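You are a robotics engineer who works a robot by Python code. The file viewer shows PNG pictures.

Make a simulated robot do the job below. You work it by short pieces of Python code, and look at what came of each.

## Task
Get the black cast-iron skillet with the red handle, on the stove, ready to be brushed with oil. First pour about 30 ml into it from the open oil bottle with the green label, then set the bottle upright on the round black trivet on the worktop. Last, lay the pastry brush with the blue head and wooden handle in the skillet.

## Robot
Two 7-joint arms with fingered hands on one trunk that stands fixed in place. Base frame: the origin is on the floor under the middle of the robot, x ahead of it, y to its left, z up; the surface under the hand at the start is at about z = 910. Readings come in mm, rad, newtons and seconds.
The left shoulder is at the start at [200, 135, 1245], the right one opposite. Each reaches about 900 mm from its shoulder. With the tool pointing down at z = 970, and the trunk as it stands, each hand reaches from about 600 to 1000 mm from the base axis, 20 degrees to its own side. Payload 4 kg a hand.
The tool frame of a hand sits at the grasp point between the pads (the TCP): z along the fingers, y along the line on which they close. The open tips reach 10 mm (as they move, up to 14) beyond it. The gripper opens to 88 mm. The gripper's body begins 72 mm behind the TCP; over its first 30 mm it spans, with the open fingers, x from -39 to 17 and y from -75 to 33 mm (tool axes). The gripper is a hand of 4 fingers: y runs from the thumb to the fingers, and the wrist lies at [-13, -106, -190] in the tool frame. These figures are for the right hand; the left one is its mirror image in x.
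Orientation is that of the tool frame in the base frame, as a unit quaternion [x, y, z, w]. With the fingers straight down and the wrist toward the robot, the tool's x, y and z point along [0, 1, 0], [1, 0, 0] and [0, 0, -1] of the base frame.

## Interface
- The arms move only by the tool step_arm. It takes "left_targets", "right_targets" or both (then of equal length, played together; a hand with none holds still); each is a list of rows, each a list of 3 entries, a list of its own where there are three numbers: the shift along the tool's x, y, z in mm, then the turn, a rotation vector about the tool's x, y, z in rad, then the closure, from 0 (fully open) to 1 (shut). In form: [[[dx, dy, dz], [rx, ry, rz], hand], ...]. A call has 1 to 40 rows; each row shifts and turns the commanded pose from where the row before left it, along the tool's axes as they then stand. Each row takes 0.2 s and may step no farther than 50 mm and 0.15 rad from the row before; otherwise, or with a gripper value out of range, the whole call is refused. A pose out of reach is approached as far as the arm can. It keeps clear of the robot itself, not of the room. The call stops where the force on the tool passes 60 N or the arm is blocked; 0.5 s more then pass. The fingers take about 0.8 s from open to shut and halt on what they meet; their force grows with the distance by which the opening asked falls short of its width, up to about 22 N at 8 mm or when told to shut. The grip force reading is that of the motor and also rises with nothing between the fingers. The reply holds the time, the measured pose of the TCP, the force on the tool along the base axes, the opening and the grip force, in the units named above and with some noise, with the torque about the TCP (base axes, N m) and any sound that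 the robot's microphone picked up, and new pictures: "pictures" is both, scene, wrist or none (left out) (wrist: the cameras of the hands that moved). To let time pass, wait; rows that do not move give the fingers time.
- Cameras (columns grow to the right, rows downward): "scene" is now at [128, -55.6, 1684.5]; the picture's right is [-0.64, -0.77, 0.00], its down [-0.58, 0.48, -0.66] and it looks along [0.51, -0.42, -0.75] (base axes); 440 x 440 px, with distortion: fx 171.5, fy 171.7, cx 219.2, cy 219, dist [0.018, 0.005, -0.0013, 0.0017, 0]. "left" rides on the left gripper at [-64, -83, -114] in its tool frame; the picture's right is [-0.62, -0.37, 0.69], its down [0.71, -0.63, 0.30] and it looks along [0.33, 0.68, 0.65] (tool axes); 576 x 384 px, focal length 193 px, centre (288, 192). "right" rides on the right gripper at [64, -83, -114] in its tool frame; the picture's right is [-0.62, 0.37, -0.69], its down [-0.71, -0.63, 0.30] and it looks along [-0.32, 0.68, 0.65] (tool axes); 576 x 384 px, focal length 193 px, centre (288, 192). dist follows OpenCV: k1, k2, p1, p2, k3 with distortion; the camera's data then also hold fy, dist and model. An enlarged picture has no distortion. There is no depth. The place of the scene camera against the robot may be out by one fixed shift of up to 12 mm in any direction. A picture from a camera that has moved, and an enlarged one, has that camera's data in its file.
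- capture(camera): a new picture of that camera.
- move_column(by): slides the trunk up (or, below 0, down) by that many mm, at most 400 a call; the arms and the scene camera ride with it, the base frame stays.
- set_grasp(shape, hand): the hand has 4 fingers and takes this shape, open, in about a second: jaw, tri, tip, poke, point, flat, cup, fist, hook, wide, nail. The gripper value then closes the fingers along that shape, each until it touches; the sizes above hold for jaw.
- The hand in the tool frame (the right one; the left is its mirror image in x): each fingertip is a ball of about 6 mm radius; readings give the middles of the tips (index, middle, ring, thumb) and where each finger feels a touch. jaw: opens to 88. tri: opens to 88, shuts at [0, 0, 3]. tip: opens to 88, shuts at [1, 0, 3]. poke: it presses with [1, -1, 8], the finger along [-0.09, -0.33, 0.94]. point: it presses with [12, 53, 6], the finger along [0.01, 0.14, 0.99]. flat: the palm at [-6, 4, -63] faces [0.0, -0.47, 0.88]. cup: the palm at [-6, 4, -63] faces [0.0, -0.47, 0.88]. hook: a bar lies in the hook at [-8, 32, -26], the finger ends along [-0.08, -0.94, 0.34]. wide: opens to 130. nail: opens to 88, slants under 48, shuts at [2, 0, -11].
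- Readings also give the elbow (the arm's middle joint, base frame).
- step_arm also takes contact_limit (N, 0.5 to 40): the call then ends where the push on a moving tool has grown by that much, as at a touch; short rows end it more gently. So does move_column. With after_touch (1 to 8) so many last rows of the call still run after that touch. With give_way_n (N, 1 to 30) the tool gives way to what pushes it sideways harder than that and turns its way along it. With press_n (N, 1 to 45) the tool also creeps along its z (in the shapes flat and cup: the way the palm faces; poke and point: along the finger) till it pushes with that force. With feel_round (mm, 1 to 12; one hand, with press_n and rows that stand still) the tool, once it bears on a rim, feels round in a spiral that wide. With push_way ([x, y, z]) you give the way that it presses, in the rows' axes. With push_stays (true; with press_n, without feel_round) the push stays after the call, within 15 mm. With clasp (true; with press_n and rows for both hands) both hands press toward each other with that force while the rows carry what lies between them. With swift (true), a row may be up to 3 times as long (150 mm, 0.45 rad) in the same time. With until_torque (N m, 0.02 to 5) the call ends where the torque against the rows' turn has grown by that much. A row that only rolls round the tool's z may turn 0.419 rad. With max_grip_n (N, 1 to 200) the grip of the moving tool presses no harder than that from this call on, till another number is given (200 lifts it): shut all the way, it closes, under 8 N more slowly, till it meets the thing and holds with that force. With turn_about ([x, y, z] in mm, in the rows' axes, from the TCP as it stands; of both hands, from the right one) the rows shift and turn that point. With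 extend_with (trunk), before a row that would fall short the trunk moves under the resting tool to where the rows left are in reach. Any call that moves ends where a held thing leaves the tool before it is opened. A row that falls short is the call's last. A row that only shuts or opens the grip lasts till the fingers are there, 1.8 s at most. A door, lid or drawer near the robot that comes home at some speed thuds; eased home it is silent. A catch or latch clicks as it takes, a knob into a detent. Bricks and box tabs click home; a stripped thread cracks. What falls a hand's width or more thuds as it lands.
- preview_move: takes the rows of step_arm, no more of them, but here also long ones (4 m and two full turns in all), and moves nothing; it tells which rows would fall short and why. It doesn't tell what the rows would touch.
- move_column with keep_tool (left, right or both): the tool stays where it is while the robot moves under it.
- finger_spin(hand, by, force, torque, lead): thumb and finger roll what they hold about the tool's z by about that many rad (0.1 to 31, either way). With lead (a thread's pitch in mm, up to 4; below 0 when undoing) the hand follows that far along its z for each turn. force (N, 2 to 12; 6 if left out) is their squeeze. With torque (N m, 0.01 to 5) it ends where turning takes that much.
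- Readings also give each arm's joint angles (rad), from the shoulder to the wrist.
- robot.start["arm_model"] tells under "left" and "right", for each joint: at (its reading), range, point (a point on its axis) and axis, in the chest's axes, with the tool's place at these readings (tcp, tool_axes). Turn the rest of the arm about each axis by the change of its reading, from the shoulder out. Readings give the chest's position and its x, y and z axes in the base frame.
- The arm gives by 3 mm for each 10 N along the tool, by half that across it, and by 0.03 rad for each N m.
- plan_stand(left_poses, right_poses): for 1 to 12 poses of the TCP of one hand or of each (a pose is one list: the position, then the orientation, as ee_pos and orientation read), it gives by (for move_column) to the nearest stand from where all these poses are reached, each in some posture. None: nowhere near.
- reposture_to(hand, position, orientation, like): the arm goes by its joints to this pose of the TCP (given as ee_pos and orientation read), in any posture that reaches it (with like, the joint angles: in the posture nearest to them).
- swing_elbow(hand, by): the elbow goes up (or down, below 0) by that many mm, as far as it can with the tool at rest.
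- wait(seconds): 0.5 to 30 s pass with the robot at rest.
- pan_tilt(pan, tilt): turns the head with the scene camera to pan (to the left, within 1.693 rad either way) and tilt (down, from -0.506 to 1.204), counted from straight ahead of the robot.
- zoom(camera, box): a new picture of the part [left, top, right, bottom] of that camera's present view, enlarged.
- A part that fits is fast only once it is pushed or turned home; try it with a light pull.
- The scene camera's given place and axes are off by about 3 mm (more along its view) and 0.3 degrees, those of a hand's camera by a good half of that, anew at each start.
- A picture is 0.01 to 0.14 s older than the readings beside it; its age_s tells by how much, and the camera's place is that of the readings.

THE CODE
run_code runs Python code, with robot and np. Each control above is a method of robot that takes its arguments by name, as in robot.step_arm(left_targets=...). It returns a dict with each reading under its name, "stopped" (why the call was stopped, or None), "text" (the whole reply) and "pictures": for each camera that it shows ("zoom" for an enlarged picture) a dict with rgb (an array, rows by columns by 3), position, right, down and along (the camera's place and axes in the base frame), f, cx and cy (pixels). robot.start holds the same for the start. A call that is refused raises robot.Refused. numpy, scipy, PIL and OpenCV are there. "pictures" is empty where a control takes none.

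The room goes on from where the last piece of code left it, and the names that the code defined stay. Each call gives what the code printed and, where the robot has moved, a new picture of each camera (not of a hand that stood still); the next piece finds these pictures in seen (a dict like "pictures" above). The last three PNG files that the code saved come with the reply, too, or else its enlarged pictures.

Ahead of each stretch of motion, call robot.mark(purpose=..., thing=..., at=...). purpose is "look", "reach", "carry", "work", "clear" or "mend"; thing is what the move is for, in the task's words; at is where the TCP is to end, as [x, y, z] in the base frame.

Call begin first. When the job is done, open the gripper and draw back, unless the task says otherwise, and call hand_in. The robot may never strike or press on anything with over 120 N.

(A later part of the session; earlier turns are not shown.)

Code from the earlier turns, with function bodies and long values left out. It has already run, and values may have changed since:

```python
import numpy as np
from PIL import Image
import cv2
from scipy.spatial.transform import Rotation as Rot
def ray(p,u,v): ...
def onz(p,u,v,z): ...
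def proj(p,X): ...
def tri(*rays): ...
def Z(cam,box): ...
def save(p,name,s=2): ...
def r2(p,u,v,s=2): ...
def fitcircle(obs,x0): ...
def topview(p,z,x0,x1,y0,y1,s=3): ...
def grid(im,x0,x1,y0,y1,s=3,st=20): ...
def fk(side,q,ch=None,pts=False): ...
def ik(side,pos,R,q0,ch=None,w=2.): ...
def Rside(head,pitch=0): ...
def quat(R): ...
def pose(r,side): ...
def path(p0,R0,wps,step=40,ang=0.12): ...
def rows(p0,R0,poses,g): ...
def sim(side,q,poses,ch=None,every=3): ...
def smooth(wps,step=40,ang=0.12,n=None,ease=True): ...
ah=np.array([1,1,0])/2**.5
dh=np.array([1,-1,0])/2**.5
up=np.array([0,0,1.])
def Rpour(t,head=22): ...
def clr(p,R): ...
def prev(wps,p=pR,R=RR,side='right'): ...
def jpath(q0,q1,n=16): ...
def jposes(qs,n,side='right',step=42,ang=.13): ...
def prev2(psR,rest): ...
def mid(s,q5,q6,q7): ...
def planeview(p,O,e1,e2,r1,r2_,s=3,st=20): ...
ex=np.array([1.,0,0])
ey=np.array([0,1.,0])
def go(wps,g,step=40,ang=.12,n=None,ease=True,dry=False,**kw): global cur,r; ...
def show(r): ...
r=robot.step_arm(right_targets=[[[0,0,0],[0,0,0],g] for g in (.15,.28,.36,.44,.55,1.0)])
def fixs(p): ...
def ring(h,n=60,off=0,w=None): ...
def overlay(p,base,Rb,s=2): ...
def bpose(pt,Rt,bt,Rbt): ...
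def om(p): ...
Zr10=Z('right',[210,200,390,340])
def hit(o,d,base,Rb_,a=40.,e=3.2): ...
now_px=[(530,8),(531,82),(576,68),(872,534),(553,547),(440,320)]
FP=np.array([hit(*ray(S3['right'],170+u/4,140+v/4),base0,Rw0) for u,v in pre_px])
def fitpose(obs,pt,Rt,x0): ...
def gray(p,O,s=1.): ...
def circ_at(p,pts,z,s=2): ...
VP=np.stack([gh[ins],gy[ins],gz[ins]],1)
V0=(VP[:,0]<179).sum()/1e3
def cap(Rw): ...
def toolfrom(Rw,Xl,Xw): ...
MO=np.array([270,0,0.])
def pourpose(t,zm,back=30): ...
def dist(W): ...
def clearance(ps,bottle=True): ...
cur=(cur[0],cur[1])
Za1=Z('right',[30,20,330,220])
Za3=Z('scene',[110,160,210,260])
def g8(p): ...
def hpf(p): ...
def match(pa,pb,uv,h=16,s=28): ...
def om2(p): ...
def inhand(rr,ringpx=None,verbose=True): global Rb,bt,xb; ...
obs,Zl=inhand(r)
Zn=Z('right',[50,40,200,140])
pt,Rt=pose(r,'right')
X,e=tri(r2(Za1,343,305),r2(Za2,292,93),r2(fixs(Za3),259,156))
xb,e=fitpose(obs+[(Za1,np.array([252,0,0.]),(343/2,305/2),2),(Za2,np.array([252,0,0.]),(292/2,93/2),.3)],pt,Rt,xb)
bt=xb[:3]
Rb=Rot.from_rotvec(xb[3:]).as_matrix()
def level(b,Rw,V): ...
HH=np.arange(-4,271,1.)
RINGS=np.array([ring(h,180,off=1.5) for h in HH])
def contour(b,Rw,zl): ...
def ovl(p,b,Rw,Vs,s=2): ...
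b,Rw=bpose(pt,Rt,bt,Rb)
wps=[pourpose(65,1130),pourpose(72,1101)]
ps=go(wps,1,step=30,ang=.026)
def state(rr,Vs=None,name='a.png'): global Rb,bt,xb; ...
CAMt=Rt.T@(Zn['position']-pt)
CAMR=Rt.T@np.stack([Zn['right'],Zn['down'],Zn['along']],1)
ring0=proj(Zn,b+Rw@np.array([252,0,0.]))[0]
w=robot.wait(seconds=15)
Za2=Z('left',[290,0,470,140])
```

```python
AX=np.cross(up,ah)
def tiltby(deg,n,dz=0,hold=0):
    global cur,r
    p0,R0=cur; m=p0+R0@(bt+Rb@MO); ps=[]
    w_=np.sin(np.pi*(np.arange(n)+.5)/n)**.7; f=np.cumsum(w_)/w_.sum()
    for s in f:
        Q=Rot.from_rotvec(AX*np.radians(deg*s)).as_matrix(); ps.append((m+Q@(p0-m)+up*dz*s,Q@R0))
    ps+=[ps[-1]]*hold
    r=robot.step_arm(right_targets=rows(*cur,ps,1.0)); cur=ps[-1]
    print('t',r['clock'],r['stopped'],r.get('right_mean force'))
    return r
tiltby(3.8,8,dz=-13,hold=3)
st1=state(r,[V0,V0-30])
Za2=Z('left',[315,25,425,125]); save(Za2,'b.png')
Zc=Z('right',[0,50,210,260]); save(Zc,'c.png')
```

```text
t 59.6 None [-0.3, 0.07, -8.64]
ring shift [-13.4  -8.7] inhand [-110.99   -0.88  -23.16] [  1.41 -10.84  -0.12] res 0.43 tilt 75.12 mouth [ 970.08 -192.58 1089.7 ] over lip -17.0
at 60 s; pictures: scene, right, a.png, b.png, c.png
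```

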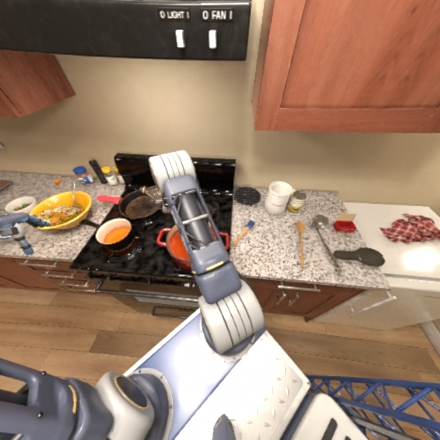

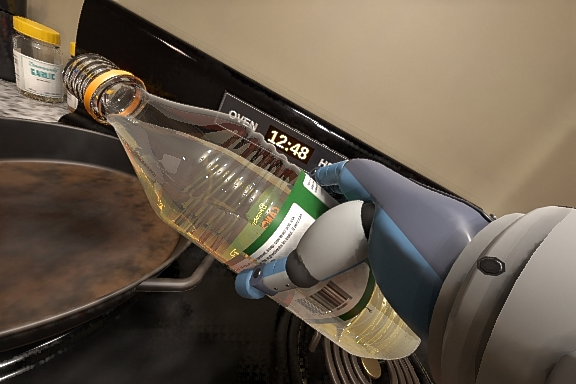

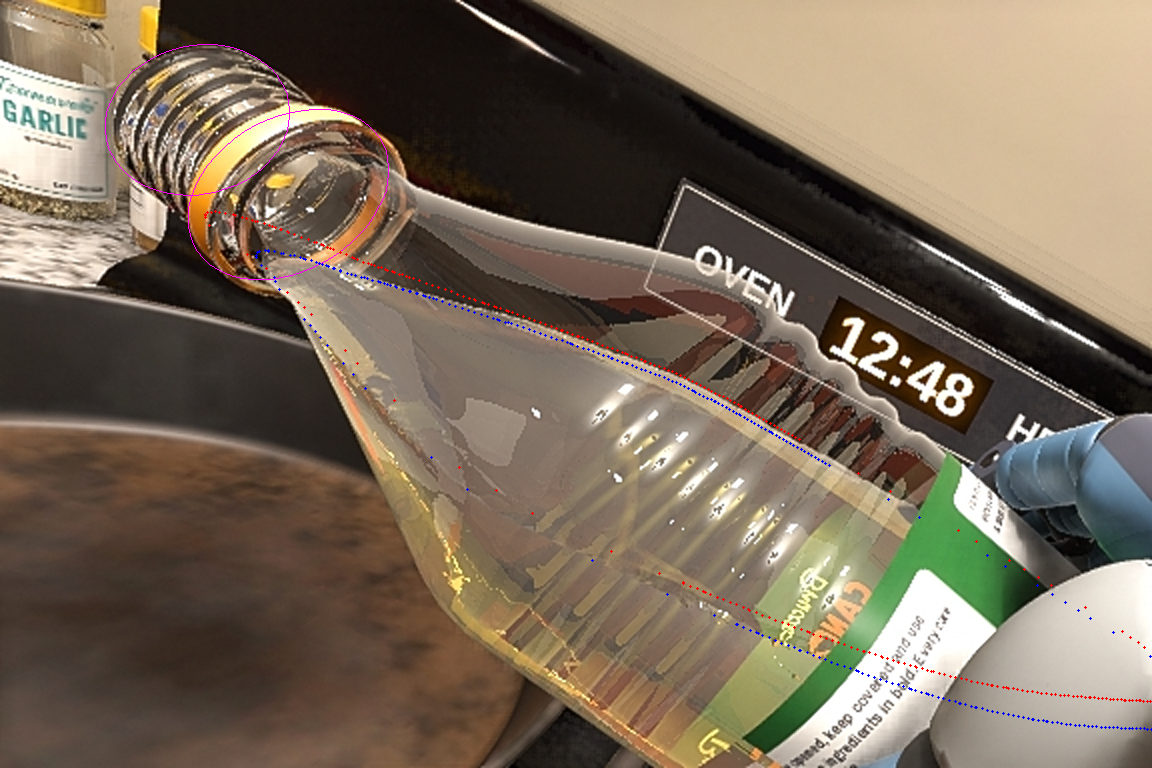

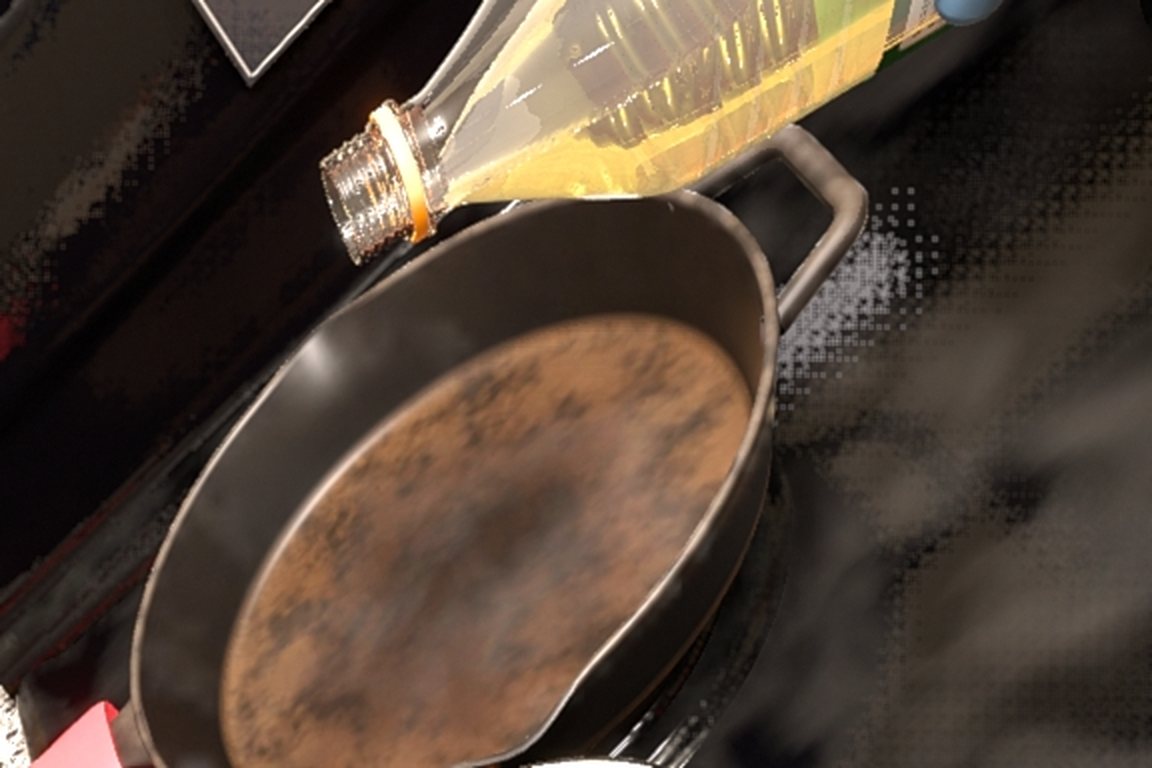

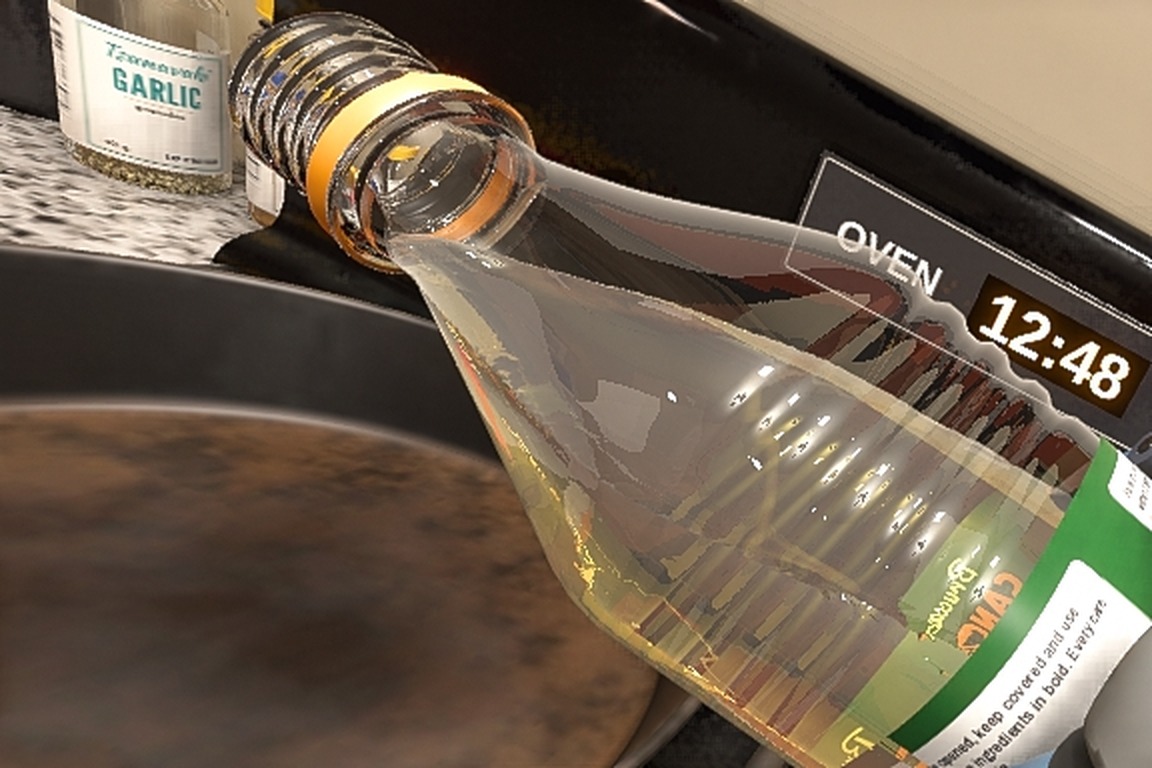

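```python
def looks():
    global Za2,Zc
    Za2=Z('left',[315,25,425,125]); save(Za2,'b.png')
    Zc=Z('right',[0,50,210,260]); save(Zc,'c.png')
dryL,dryR=Za2,Zc
tiltby(1.5,4,dz=-3,hold=4)
st2=state(r,[V0-30,V0-60]); looks()
```

```text
t 61.5 None [-0.18, 0.2, -8.63]
ring shift [-13.6  -9.5] inhand [-110.87   -0.87  -23.35] [  1.26 -10.87  -0.13] res 0.44 tilt 76.4 mouth [ 970.72 -193.11 1088.28] over lip 13.5
at 62 s; pictures: scene, a.png, b.png, c.png
```

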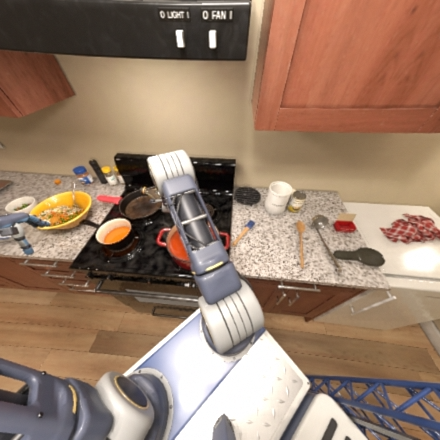

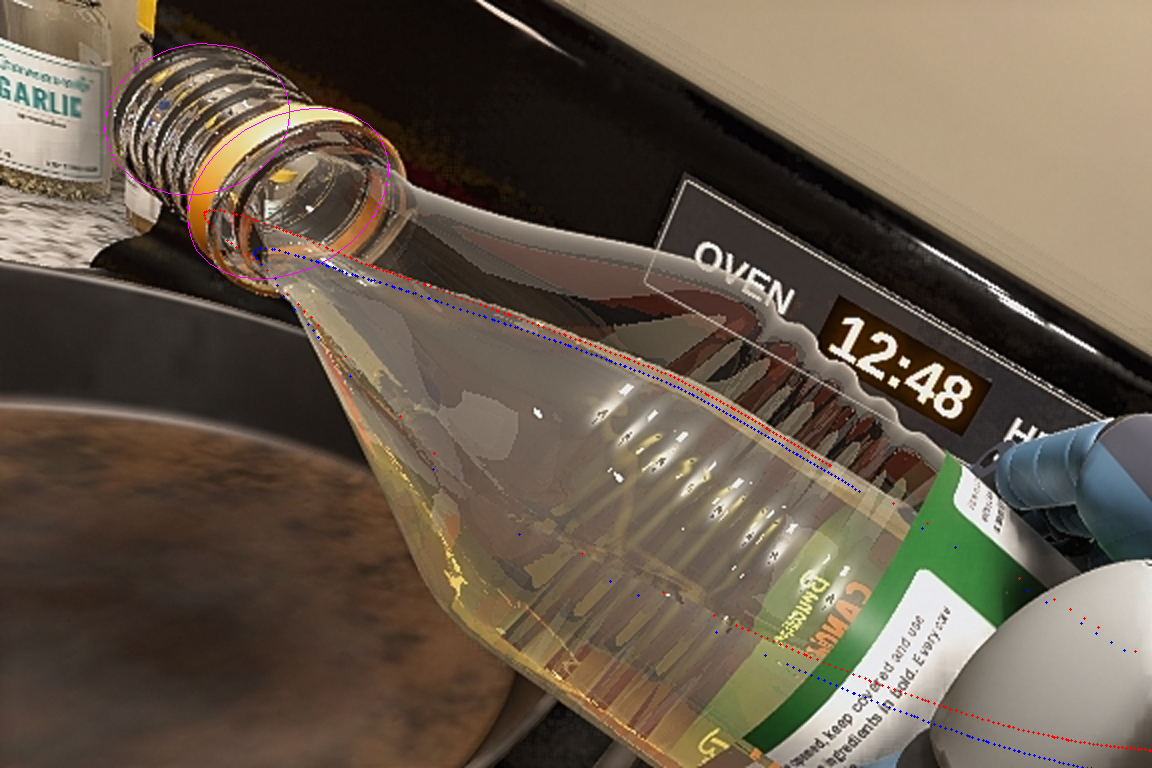

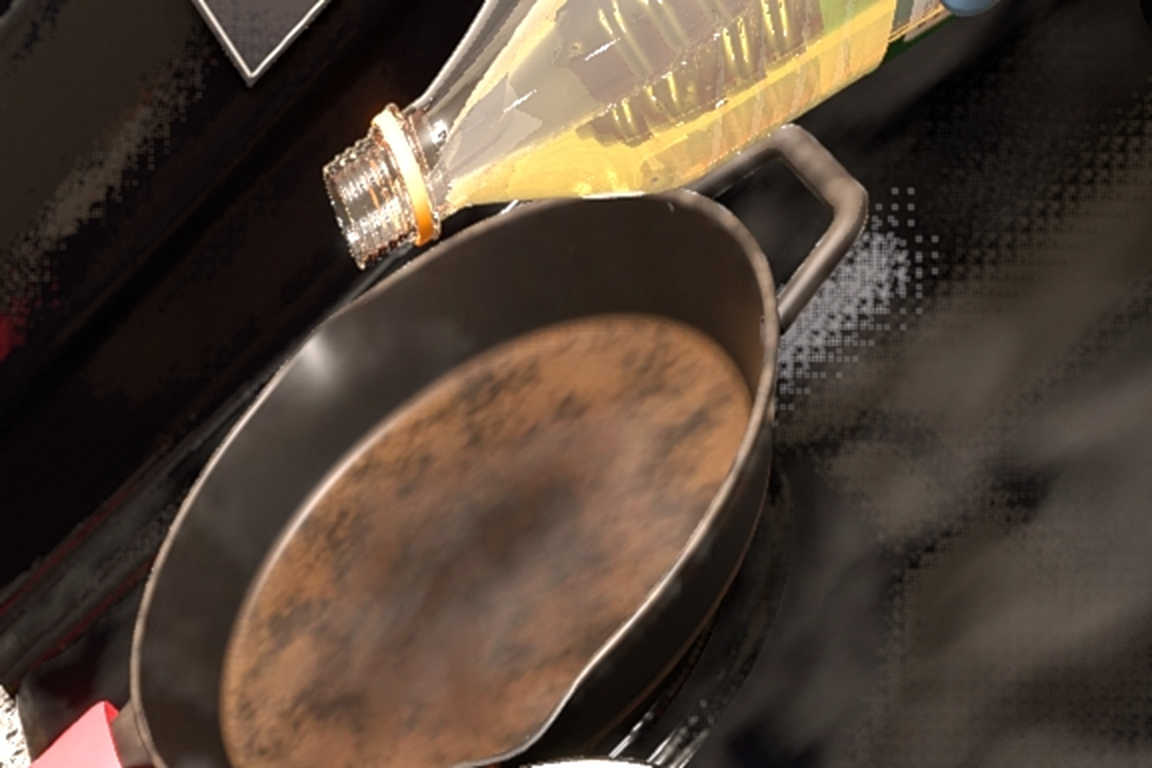

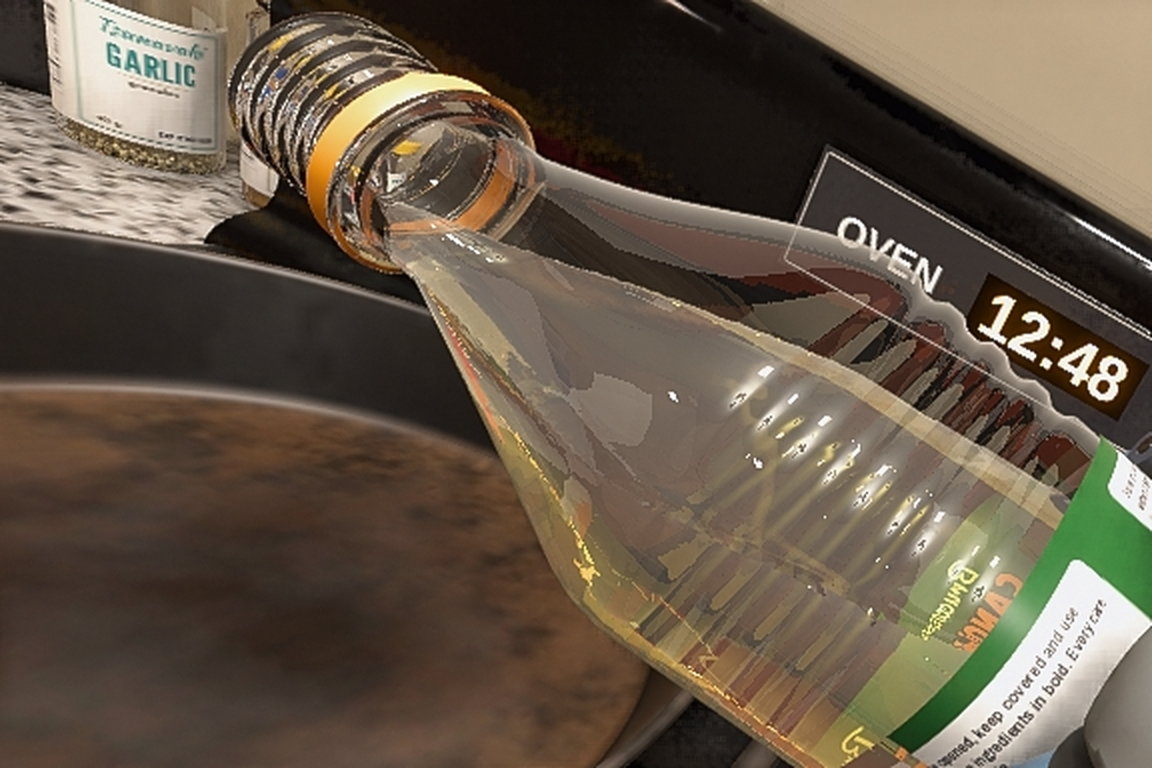

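```python
tiltby(1.1,3,dz=-3,hold=5)
st3=state(r,[V0-33,V0-63]); looks()
```

```text
t 63.3 None [0.14, 0.02, -8.68]
ring shift [-14.   -9.4] inhand [-110.82   -0.77  -23.45] [  1.17 -10.91  -0.17] res 0.46 tilt 77.68 mouth [ 969.54 -193.27 1083.45] over lip 50.4
at 65 s; pictures: scene, a.png, b.png, c.png
```

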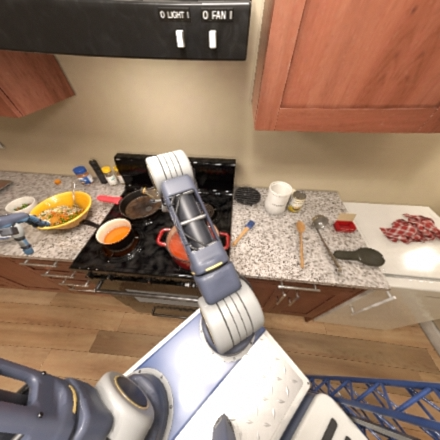

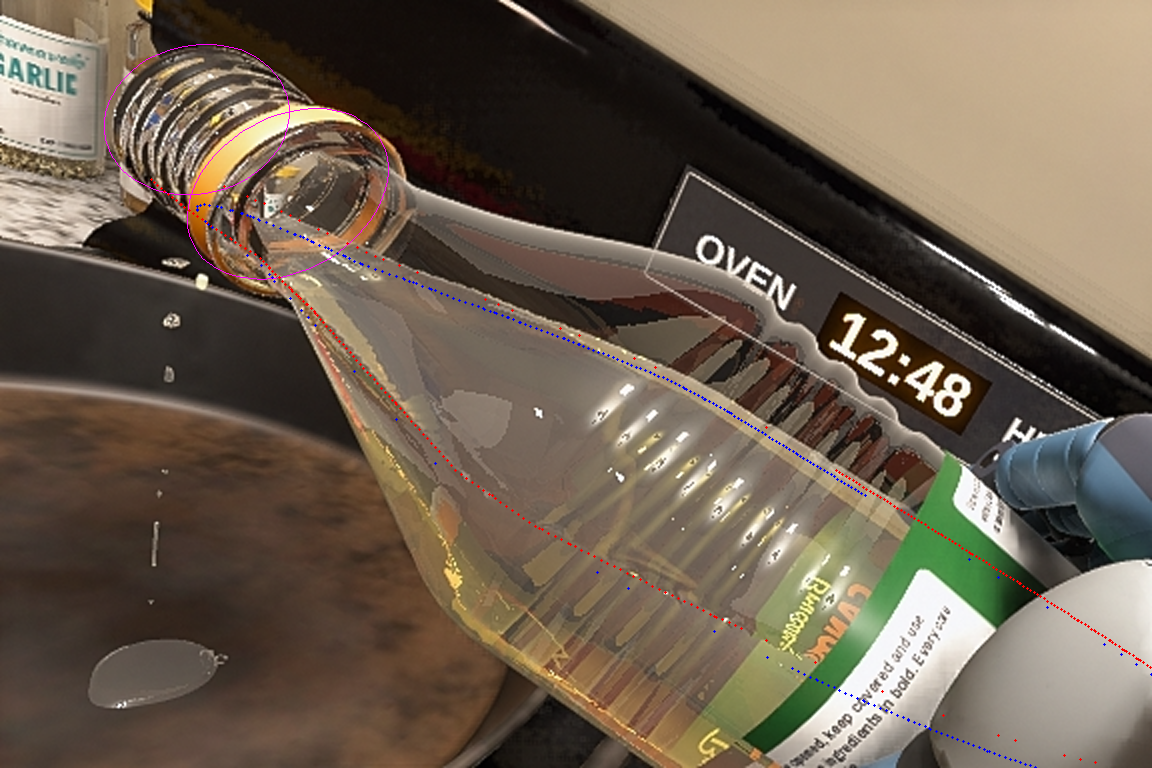

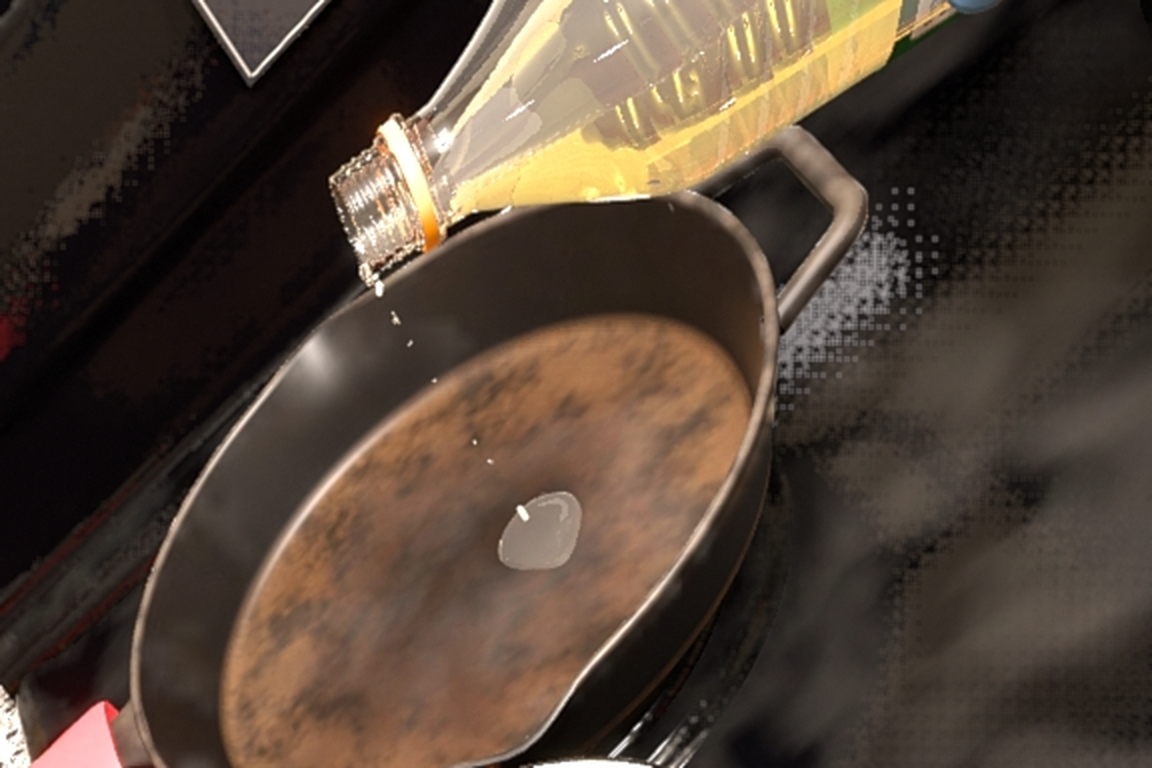

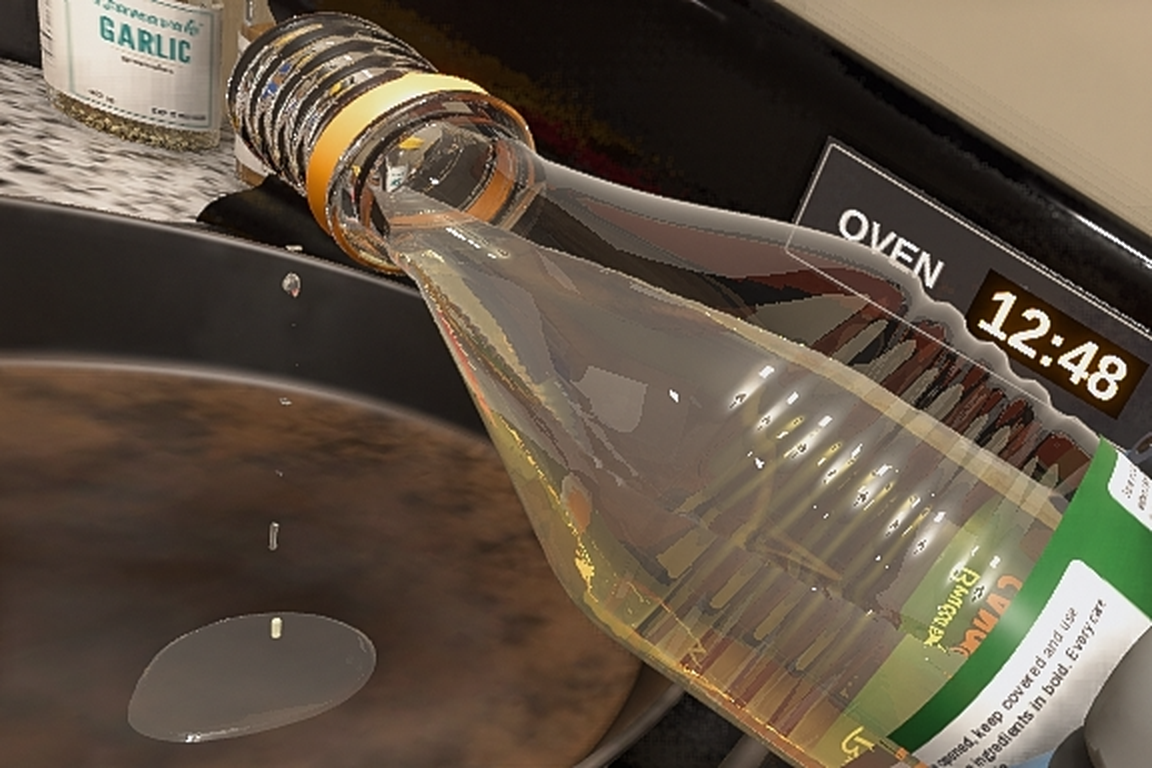

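```python
LOG=[]
def snap(tag=None):
    p=Z('left',[315,25,425,125]); return p
def weigh(s):
    global r
    r=robot.wait(seconds=s); f=r['right_mean force'][2]; p=snap(); LOG.append((r['clock'],s,f,p)); print('t',r['clock'],'mean',f,'ml',round((8.745+f)/.00902,1))
p=snap(); LOG.append((None,0,None,p))
tiltby(0.4,2,dz=0,hold=1)
weigh(4); weigh(4)
FL=np.array([993,-172,948.])
def tv(p): return planeview(p,FL,-ey,ex,(-120,120),(-120,120),s=2,st=20)
Image.fromarray(np.hstack([tv(l[3]) for l in LOG[-3:]])).save('a.png'); save(LOG[-1][3],'b.png')
```

```text
t 68.6 None None
t 72.6 mean -8.6 ml 16.1
t 76.6 mean -8.66 ml 9.4
at 77 s; pictures: scene, a.png, b.png
```

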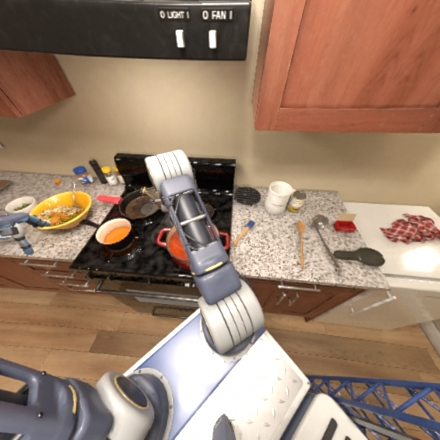

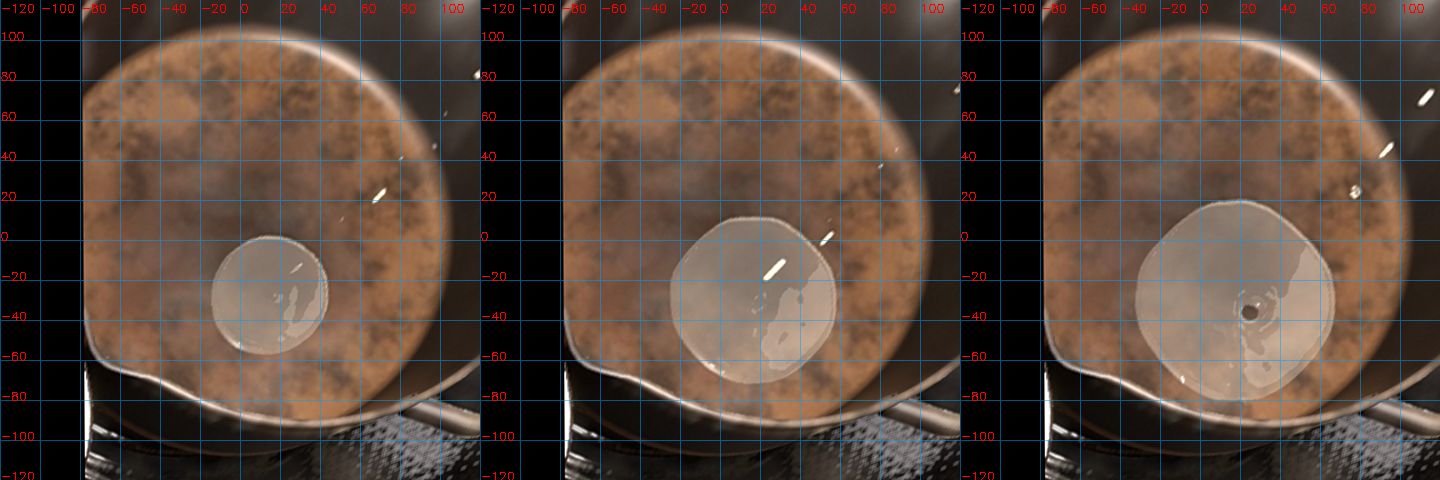

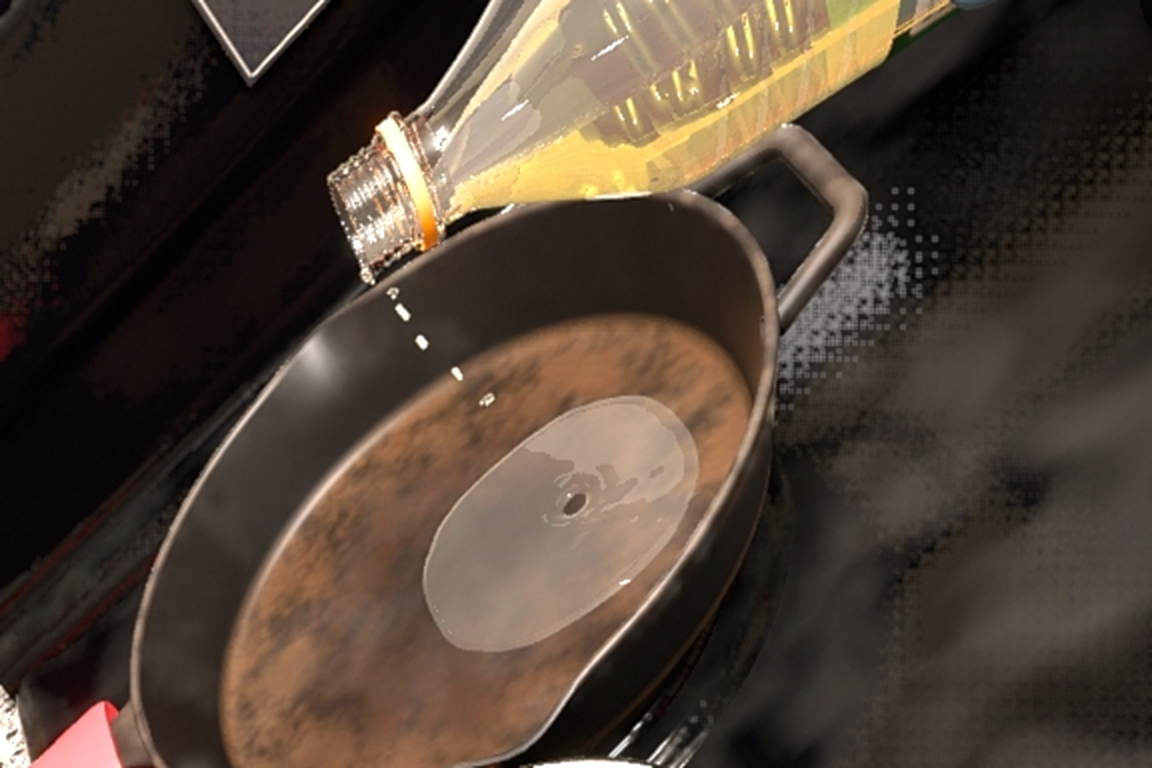

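```python
weigh(3); weigh(3)
Image.fromarray(np.hstack([tv(l[3]) for l in LOG[-3:]])).save('a.png'); save(LOG[-1][3],'b.png'); print(r['right_orientation'])
```

```text
t 82.6 mean -8.6 ml 16.1
t 85.6 mean -8.55 ml 21.6
[0.883, 0.371, 0.262, 0.119]
at 86 s; pictures: scene, a.png, b.png
```

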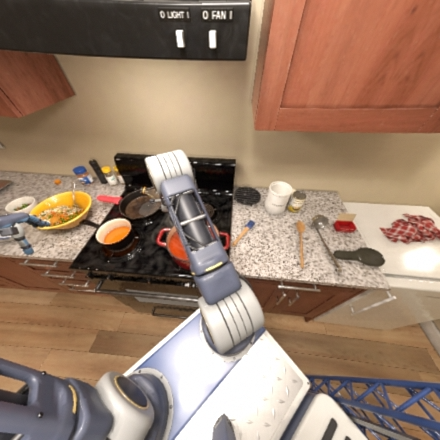

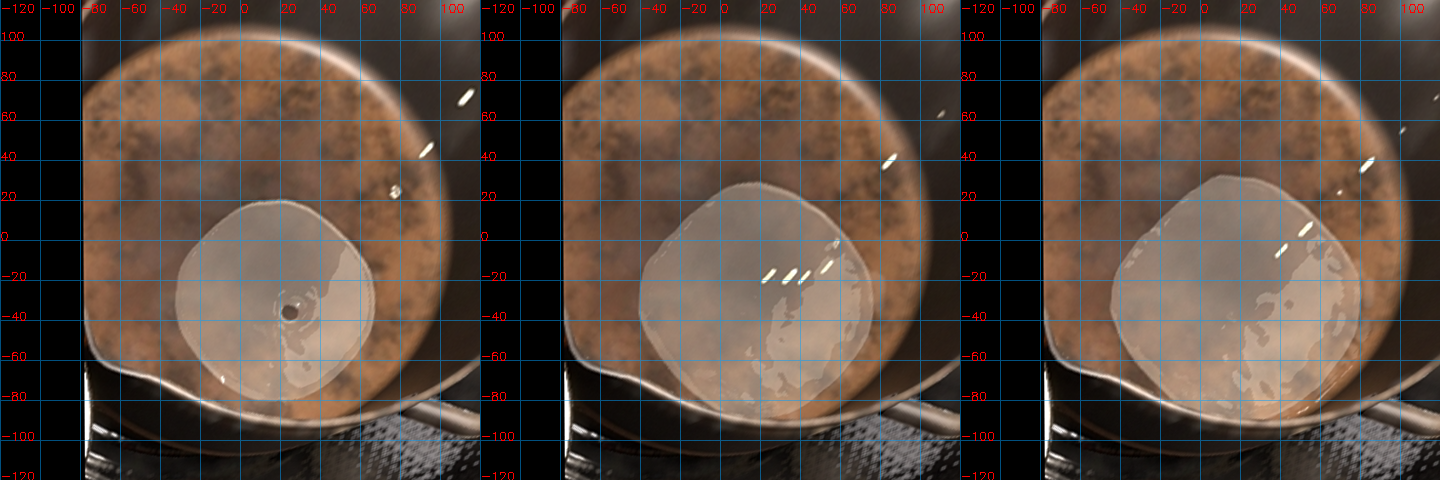

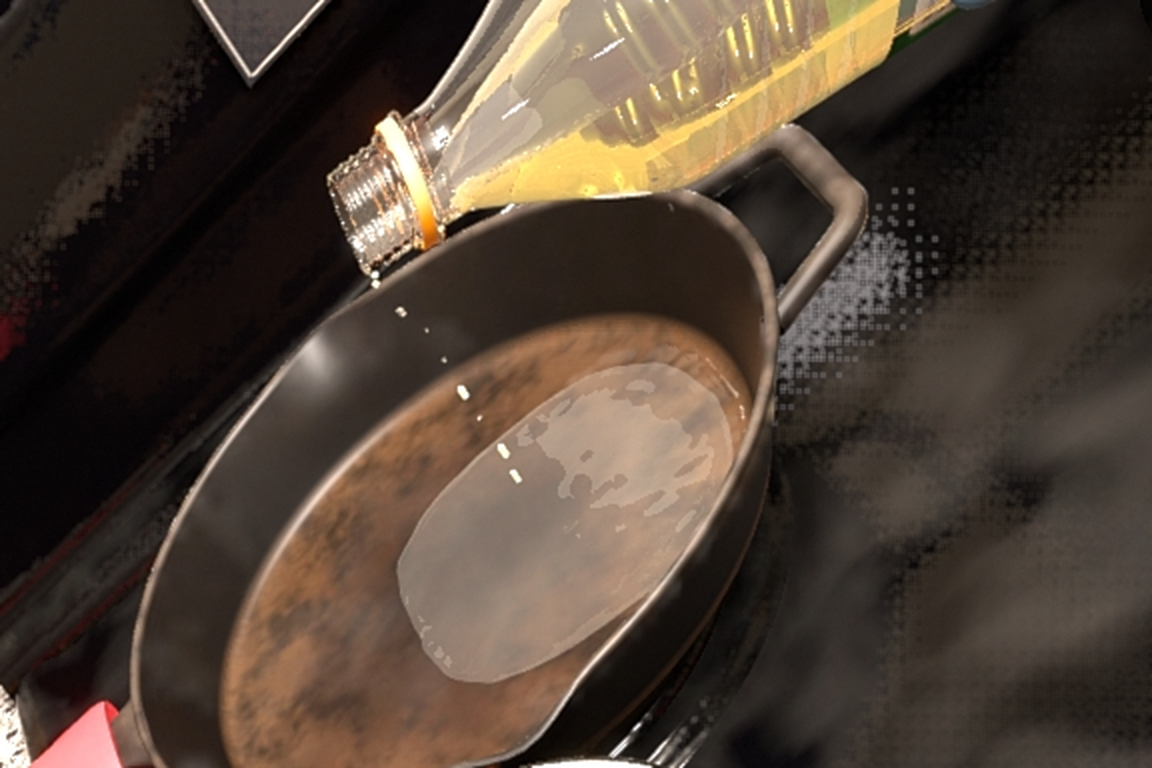

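```python
weigh(4)
tiltby(-6.8,6,dz=19,hold=2)
w=robot.wait(seconds=25); print(w['right_mean force'],'ml',(8.745+w['right_mean force'][2])/.00902); r=w
p=snap(); LOG.append((w['clock'],25,w['right_mean force'][2],p))
st4=state(w,[V0-33,V0-63],'c.png')
Image.fromarray(np.hstack([tv(l[3]) for l in LOG[-3:]])).save('a.png'); save(LOG[-1][3],'b.png')
```

```text
t 92.5 mean -8.51 ml 26.1
t 94.3 None [-0.26, -0.06, -8.39]
[0.05, -0.02, -8.48] ml 29.37915742793778
ring shift [-12.6 -17. ] inhand [-111.14   -1.18  -21.68] [  1.54 -10.15   0.02] res 0.52 tilt 70.82 mouth [ 969.24 -193.62 1105.26] over lip -87.8
at 119 s; pictures: scene, right, c.png, a.png, b.png
```

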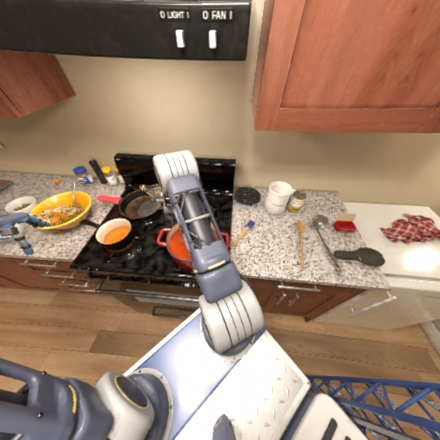

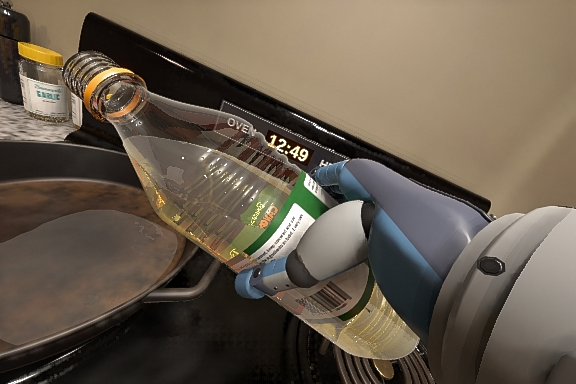

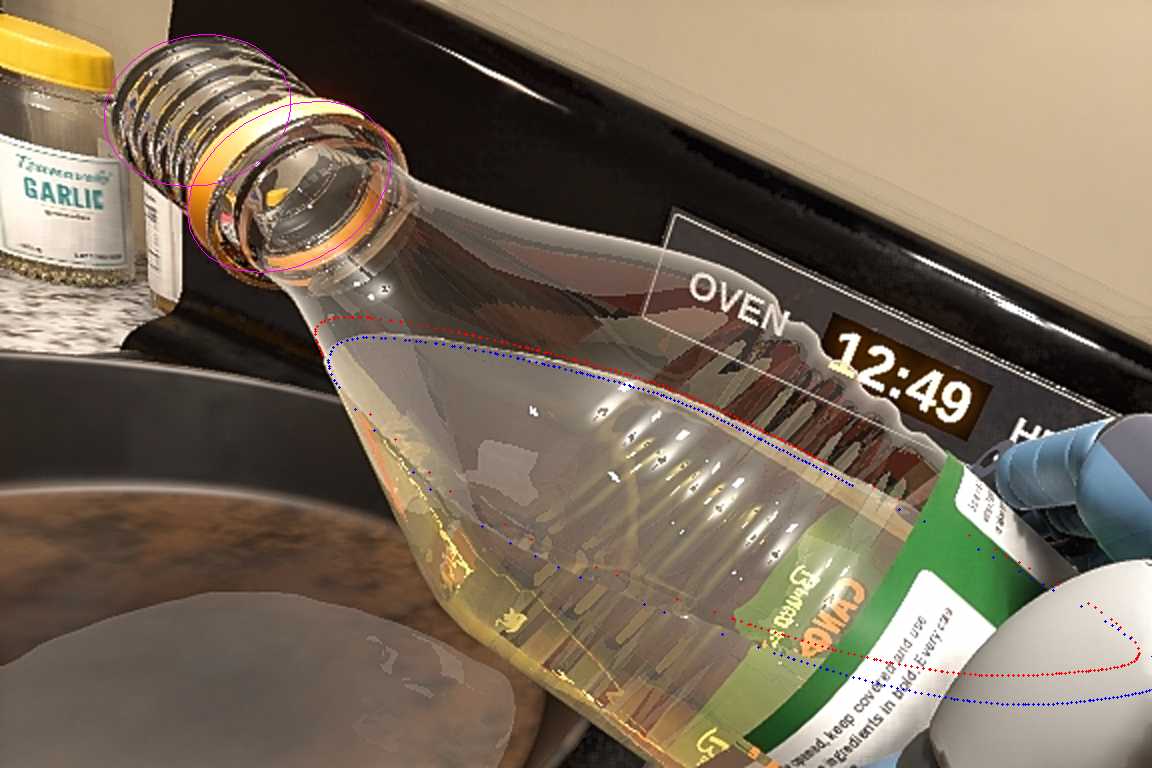

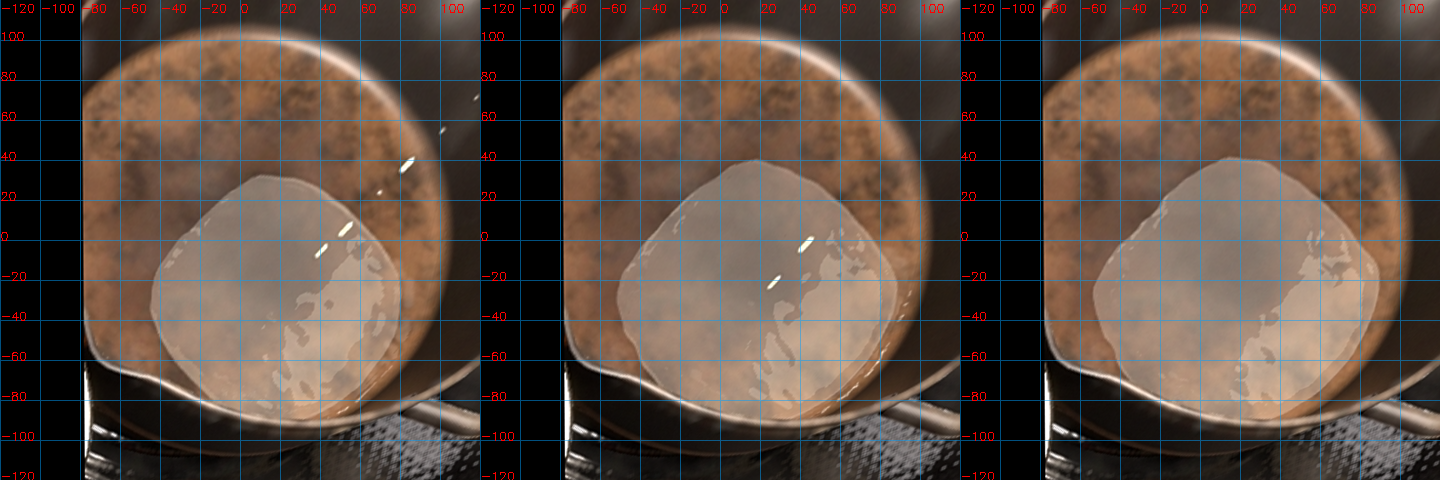

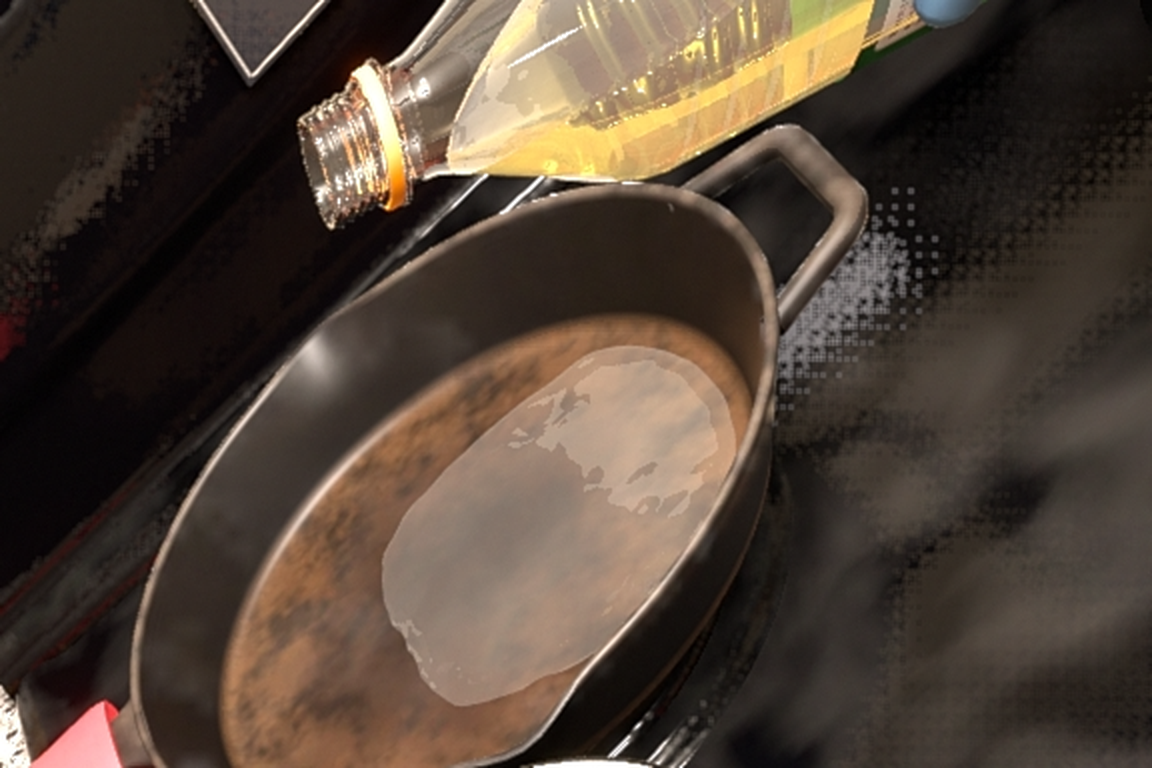

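```python
TRV=np.array([699,-754,921.]); BASE=np.array([-7,0,0.]); HT=-37
tgt=TRV-ah*4-dh*5
Rb_keep,bt_keep=Rb.copy(),bt.copy()
wps=[pourpose(52,1200,back=36),toolfrom(Rpour(25,15),MO,np.array([915,-280,1305.])),toolfrom(Rside(-3),BASE,np.array([790,-470,1035.])),toolfrom(Rside(-28),BASE,np.array([712,-660,1010.])),toolfrom(Rside(HT),BASE,tgt+up*35)]
ps=go(wps,1,step=30,ang=.085,dry=True); clearance(ps)
for p,R in ps[::2]:
    b,Rw=bpose(p,R,bt,Rb); print(p.round(),round(np.degrees(np.arccos(min(1,Rw[2,0])))),(b+Rw@MO).round(),'wrist',(p+R@[-13,-106,-190]).round())
clearance([toolfrom(Rside(HT),BASE,tgt)])
q_=sim('right',np.array(r['right_joint angles']),ps,every=6)
```

```text
30 every row is in reach
right fingertips at the last pose, as now bent (base frame): [[669.0, -791.0, 1081.0], [671.0, -793.0, 1068.0], [670.0, -793.0, 1053.0], [720.0, -726.0, 1076.0]]
{'hand/pot': 69, 'hand/skil': 49, 'hand/crock': 11, 'hand/panel': 0, 'wrist/pot': -15, 'wrist/stove': 43, 'wr2/pot': 41, 'bottle/skil': 25, 'bottle/panel': 0, 'bottle/stove': 35, 'bottle/wall': 61}
[ 870. -298. 1055.] 70 [ 970. -191. 1110.] wrist [ 685. -240. 1154.]
[ 875. -292. 1073.] 63 [ 971. -191. 1145.] wrist [ 683. -240. 1162.]
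[ 881. -286. 1098.] 54 [ 968. -196. 1192.] wrist [ 680. -242. 1171.]
[ 884. -289. 1124.] 44 [ 960. -210. 1237.] wrist [ 676. -248. 1176.]
[ 882. -301. 1147.] 35 [ 944. -236. 1275.] wrist [ 670. -258. 1175.]
[ 872. -324. 1162.] 26 [ 919. -275. 1303.] wrist [ 660. -273. 1166.]
[ 854. -359. 1166.] 17 [ 884. -326. 1316.] wrist [ 647. -292. 1148.]
[ 829. -403. 1163.] 8 [ 844. -386. 1318.] wrist [ 633. -314. 1128.]
[ 802. -452. 1157.] 2 [ 804. -448. 1314.] wrist [ 620. -341. 1113.]
[ 775. -505. 1153.] 2 [ 770. -506. 1310.] wrist [ 610. -370. 1106.]
[ 750. -559. 1151.] 2 [ 744. -560. 1307.] wrist [ 604. -404. 1103.]
[ 729. -613. 1144.] 1 [ 725. -612. 1301.] wrist [ 603. -441. 1098.]
[ 712. -665. 1129.] 0 [ 711. -663. 1286.] wrist [ 605. -481. 1083.]
[ 701. -715. 1103.] 0 [ 700. -713. 1259.] wrist [ 609. -523. 1057.]
[ 694. -749. 1080.] 0 [ 694. -747. 1237.] wrist [ 614. -552. 1034.]
{'hand/crock': 11, 'hand/panel': 3, 'hand/stove': 61, 'wrist/stove': 8, 'wr2/stove': 41, 'bottle/panel': 40, 'bottle/stove': 40, 'bottle/wall': 61}
0 [ 870. -298. 1055.] [ 0.26  0.96  0.07  1.7   0.34 -0.73  0.34] err 0.0 0.0 elb [ 506. -215. 1420.] wr [ 685. -240. 1154.]
6 [ 884. -289. 1124.] [ 0.43  0.92  0.27  1.74  0.16 -0.89  0.7 ] err 0.0 0.0 elb [ 485. -254. 1434.] wr [ 677. -248. 1176.]
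12 [ 854. -359. 1166.] [ 0.62  0.99  0.38  1.79  0.04 -1.23  1.07] err 0.0 0.0 elb [ 468. -310. 1415.] wr [ 647. -292. 1149.]
18 [ 775. -505. 1153.] [ 0.83  1.1   0.41  1.75  0.12 -1.45  1.31] err 0.0 0.0 elb [ 438. -373. 1378.] wr [ 610. -371. 1106.]
24 [ 712. -665. 1129.] [ 0.94  1.22  0.35  1.46  0.3  -1.36  1.22] err 0.0 0.0 elb [ 418. -410. 1335.] wr [ 605. -481. 1083.]
29 [ 693. -755. 1076.] [ 0.95  1.47  0.33  1.02  0.36 -1.21  1.15] err 0.0 0.0 elb [ 419. -423. 1248.] wr [ 615. -558. 1031.]
at 119 s; pictures: scene
```

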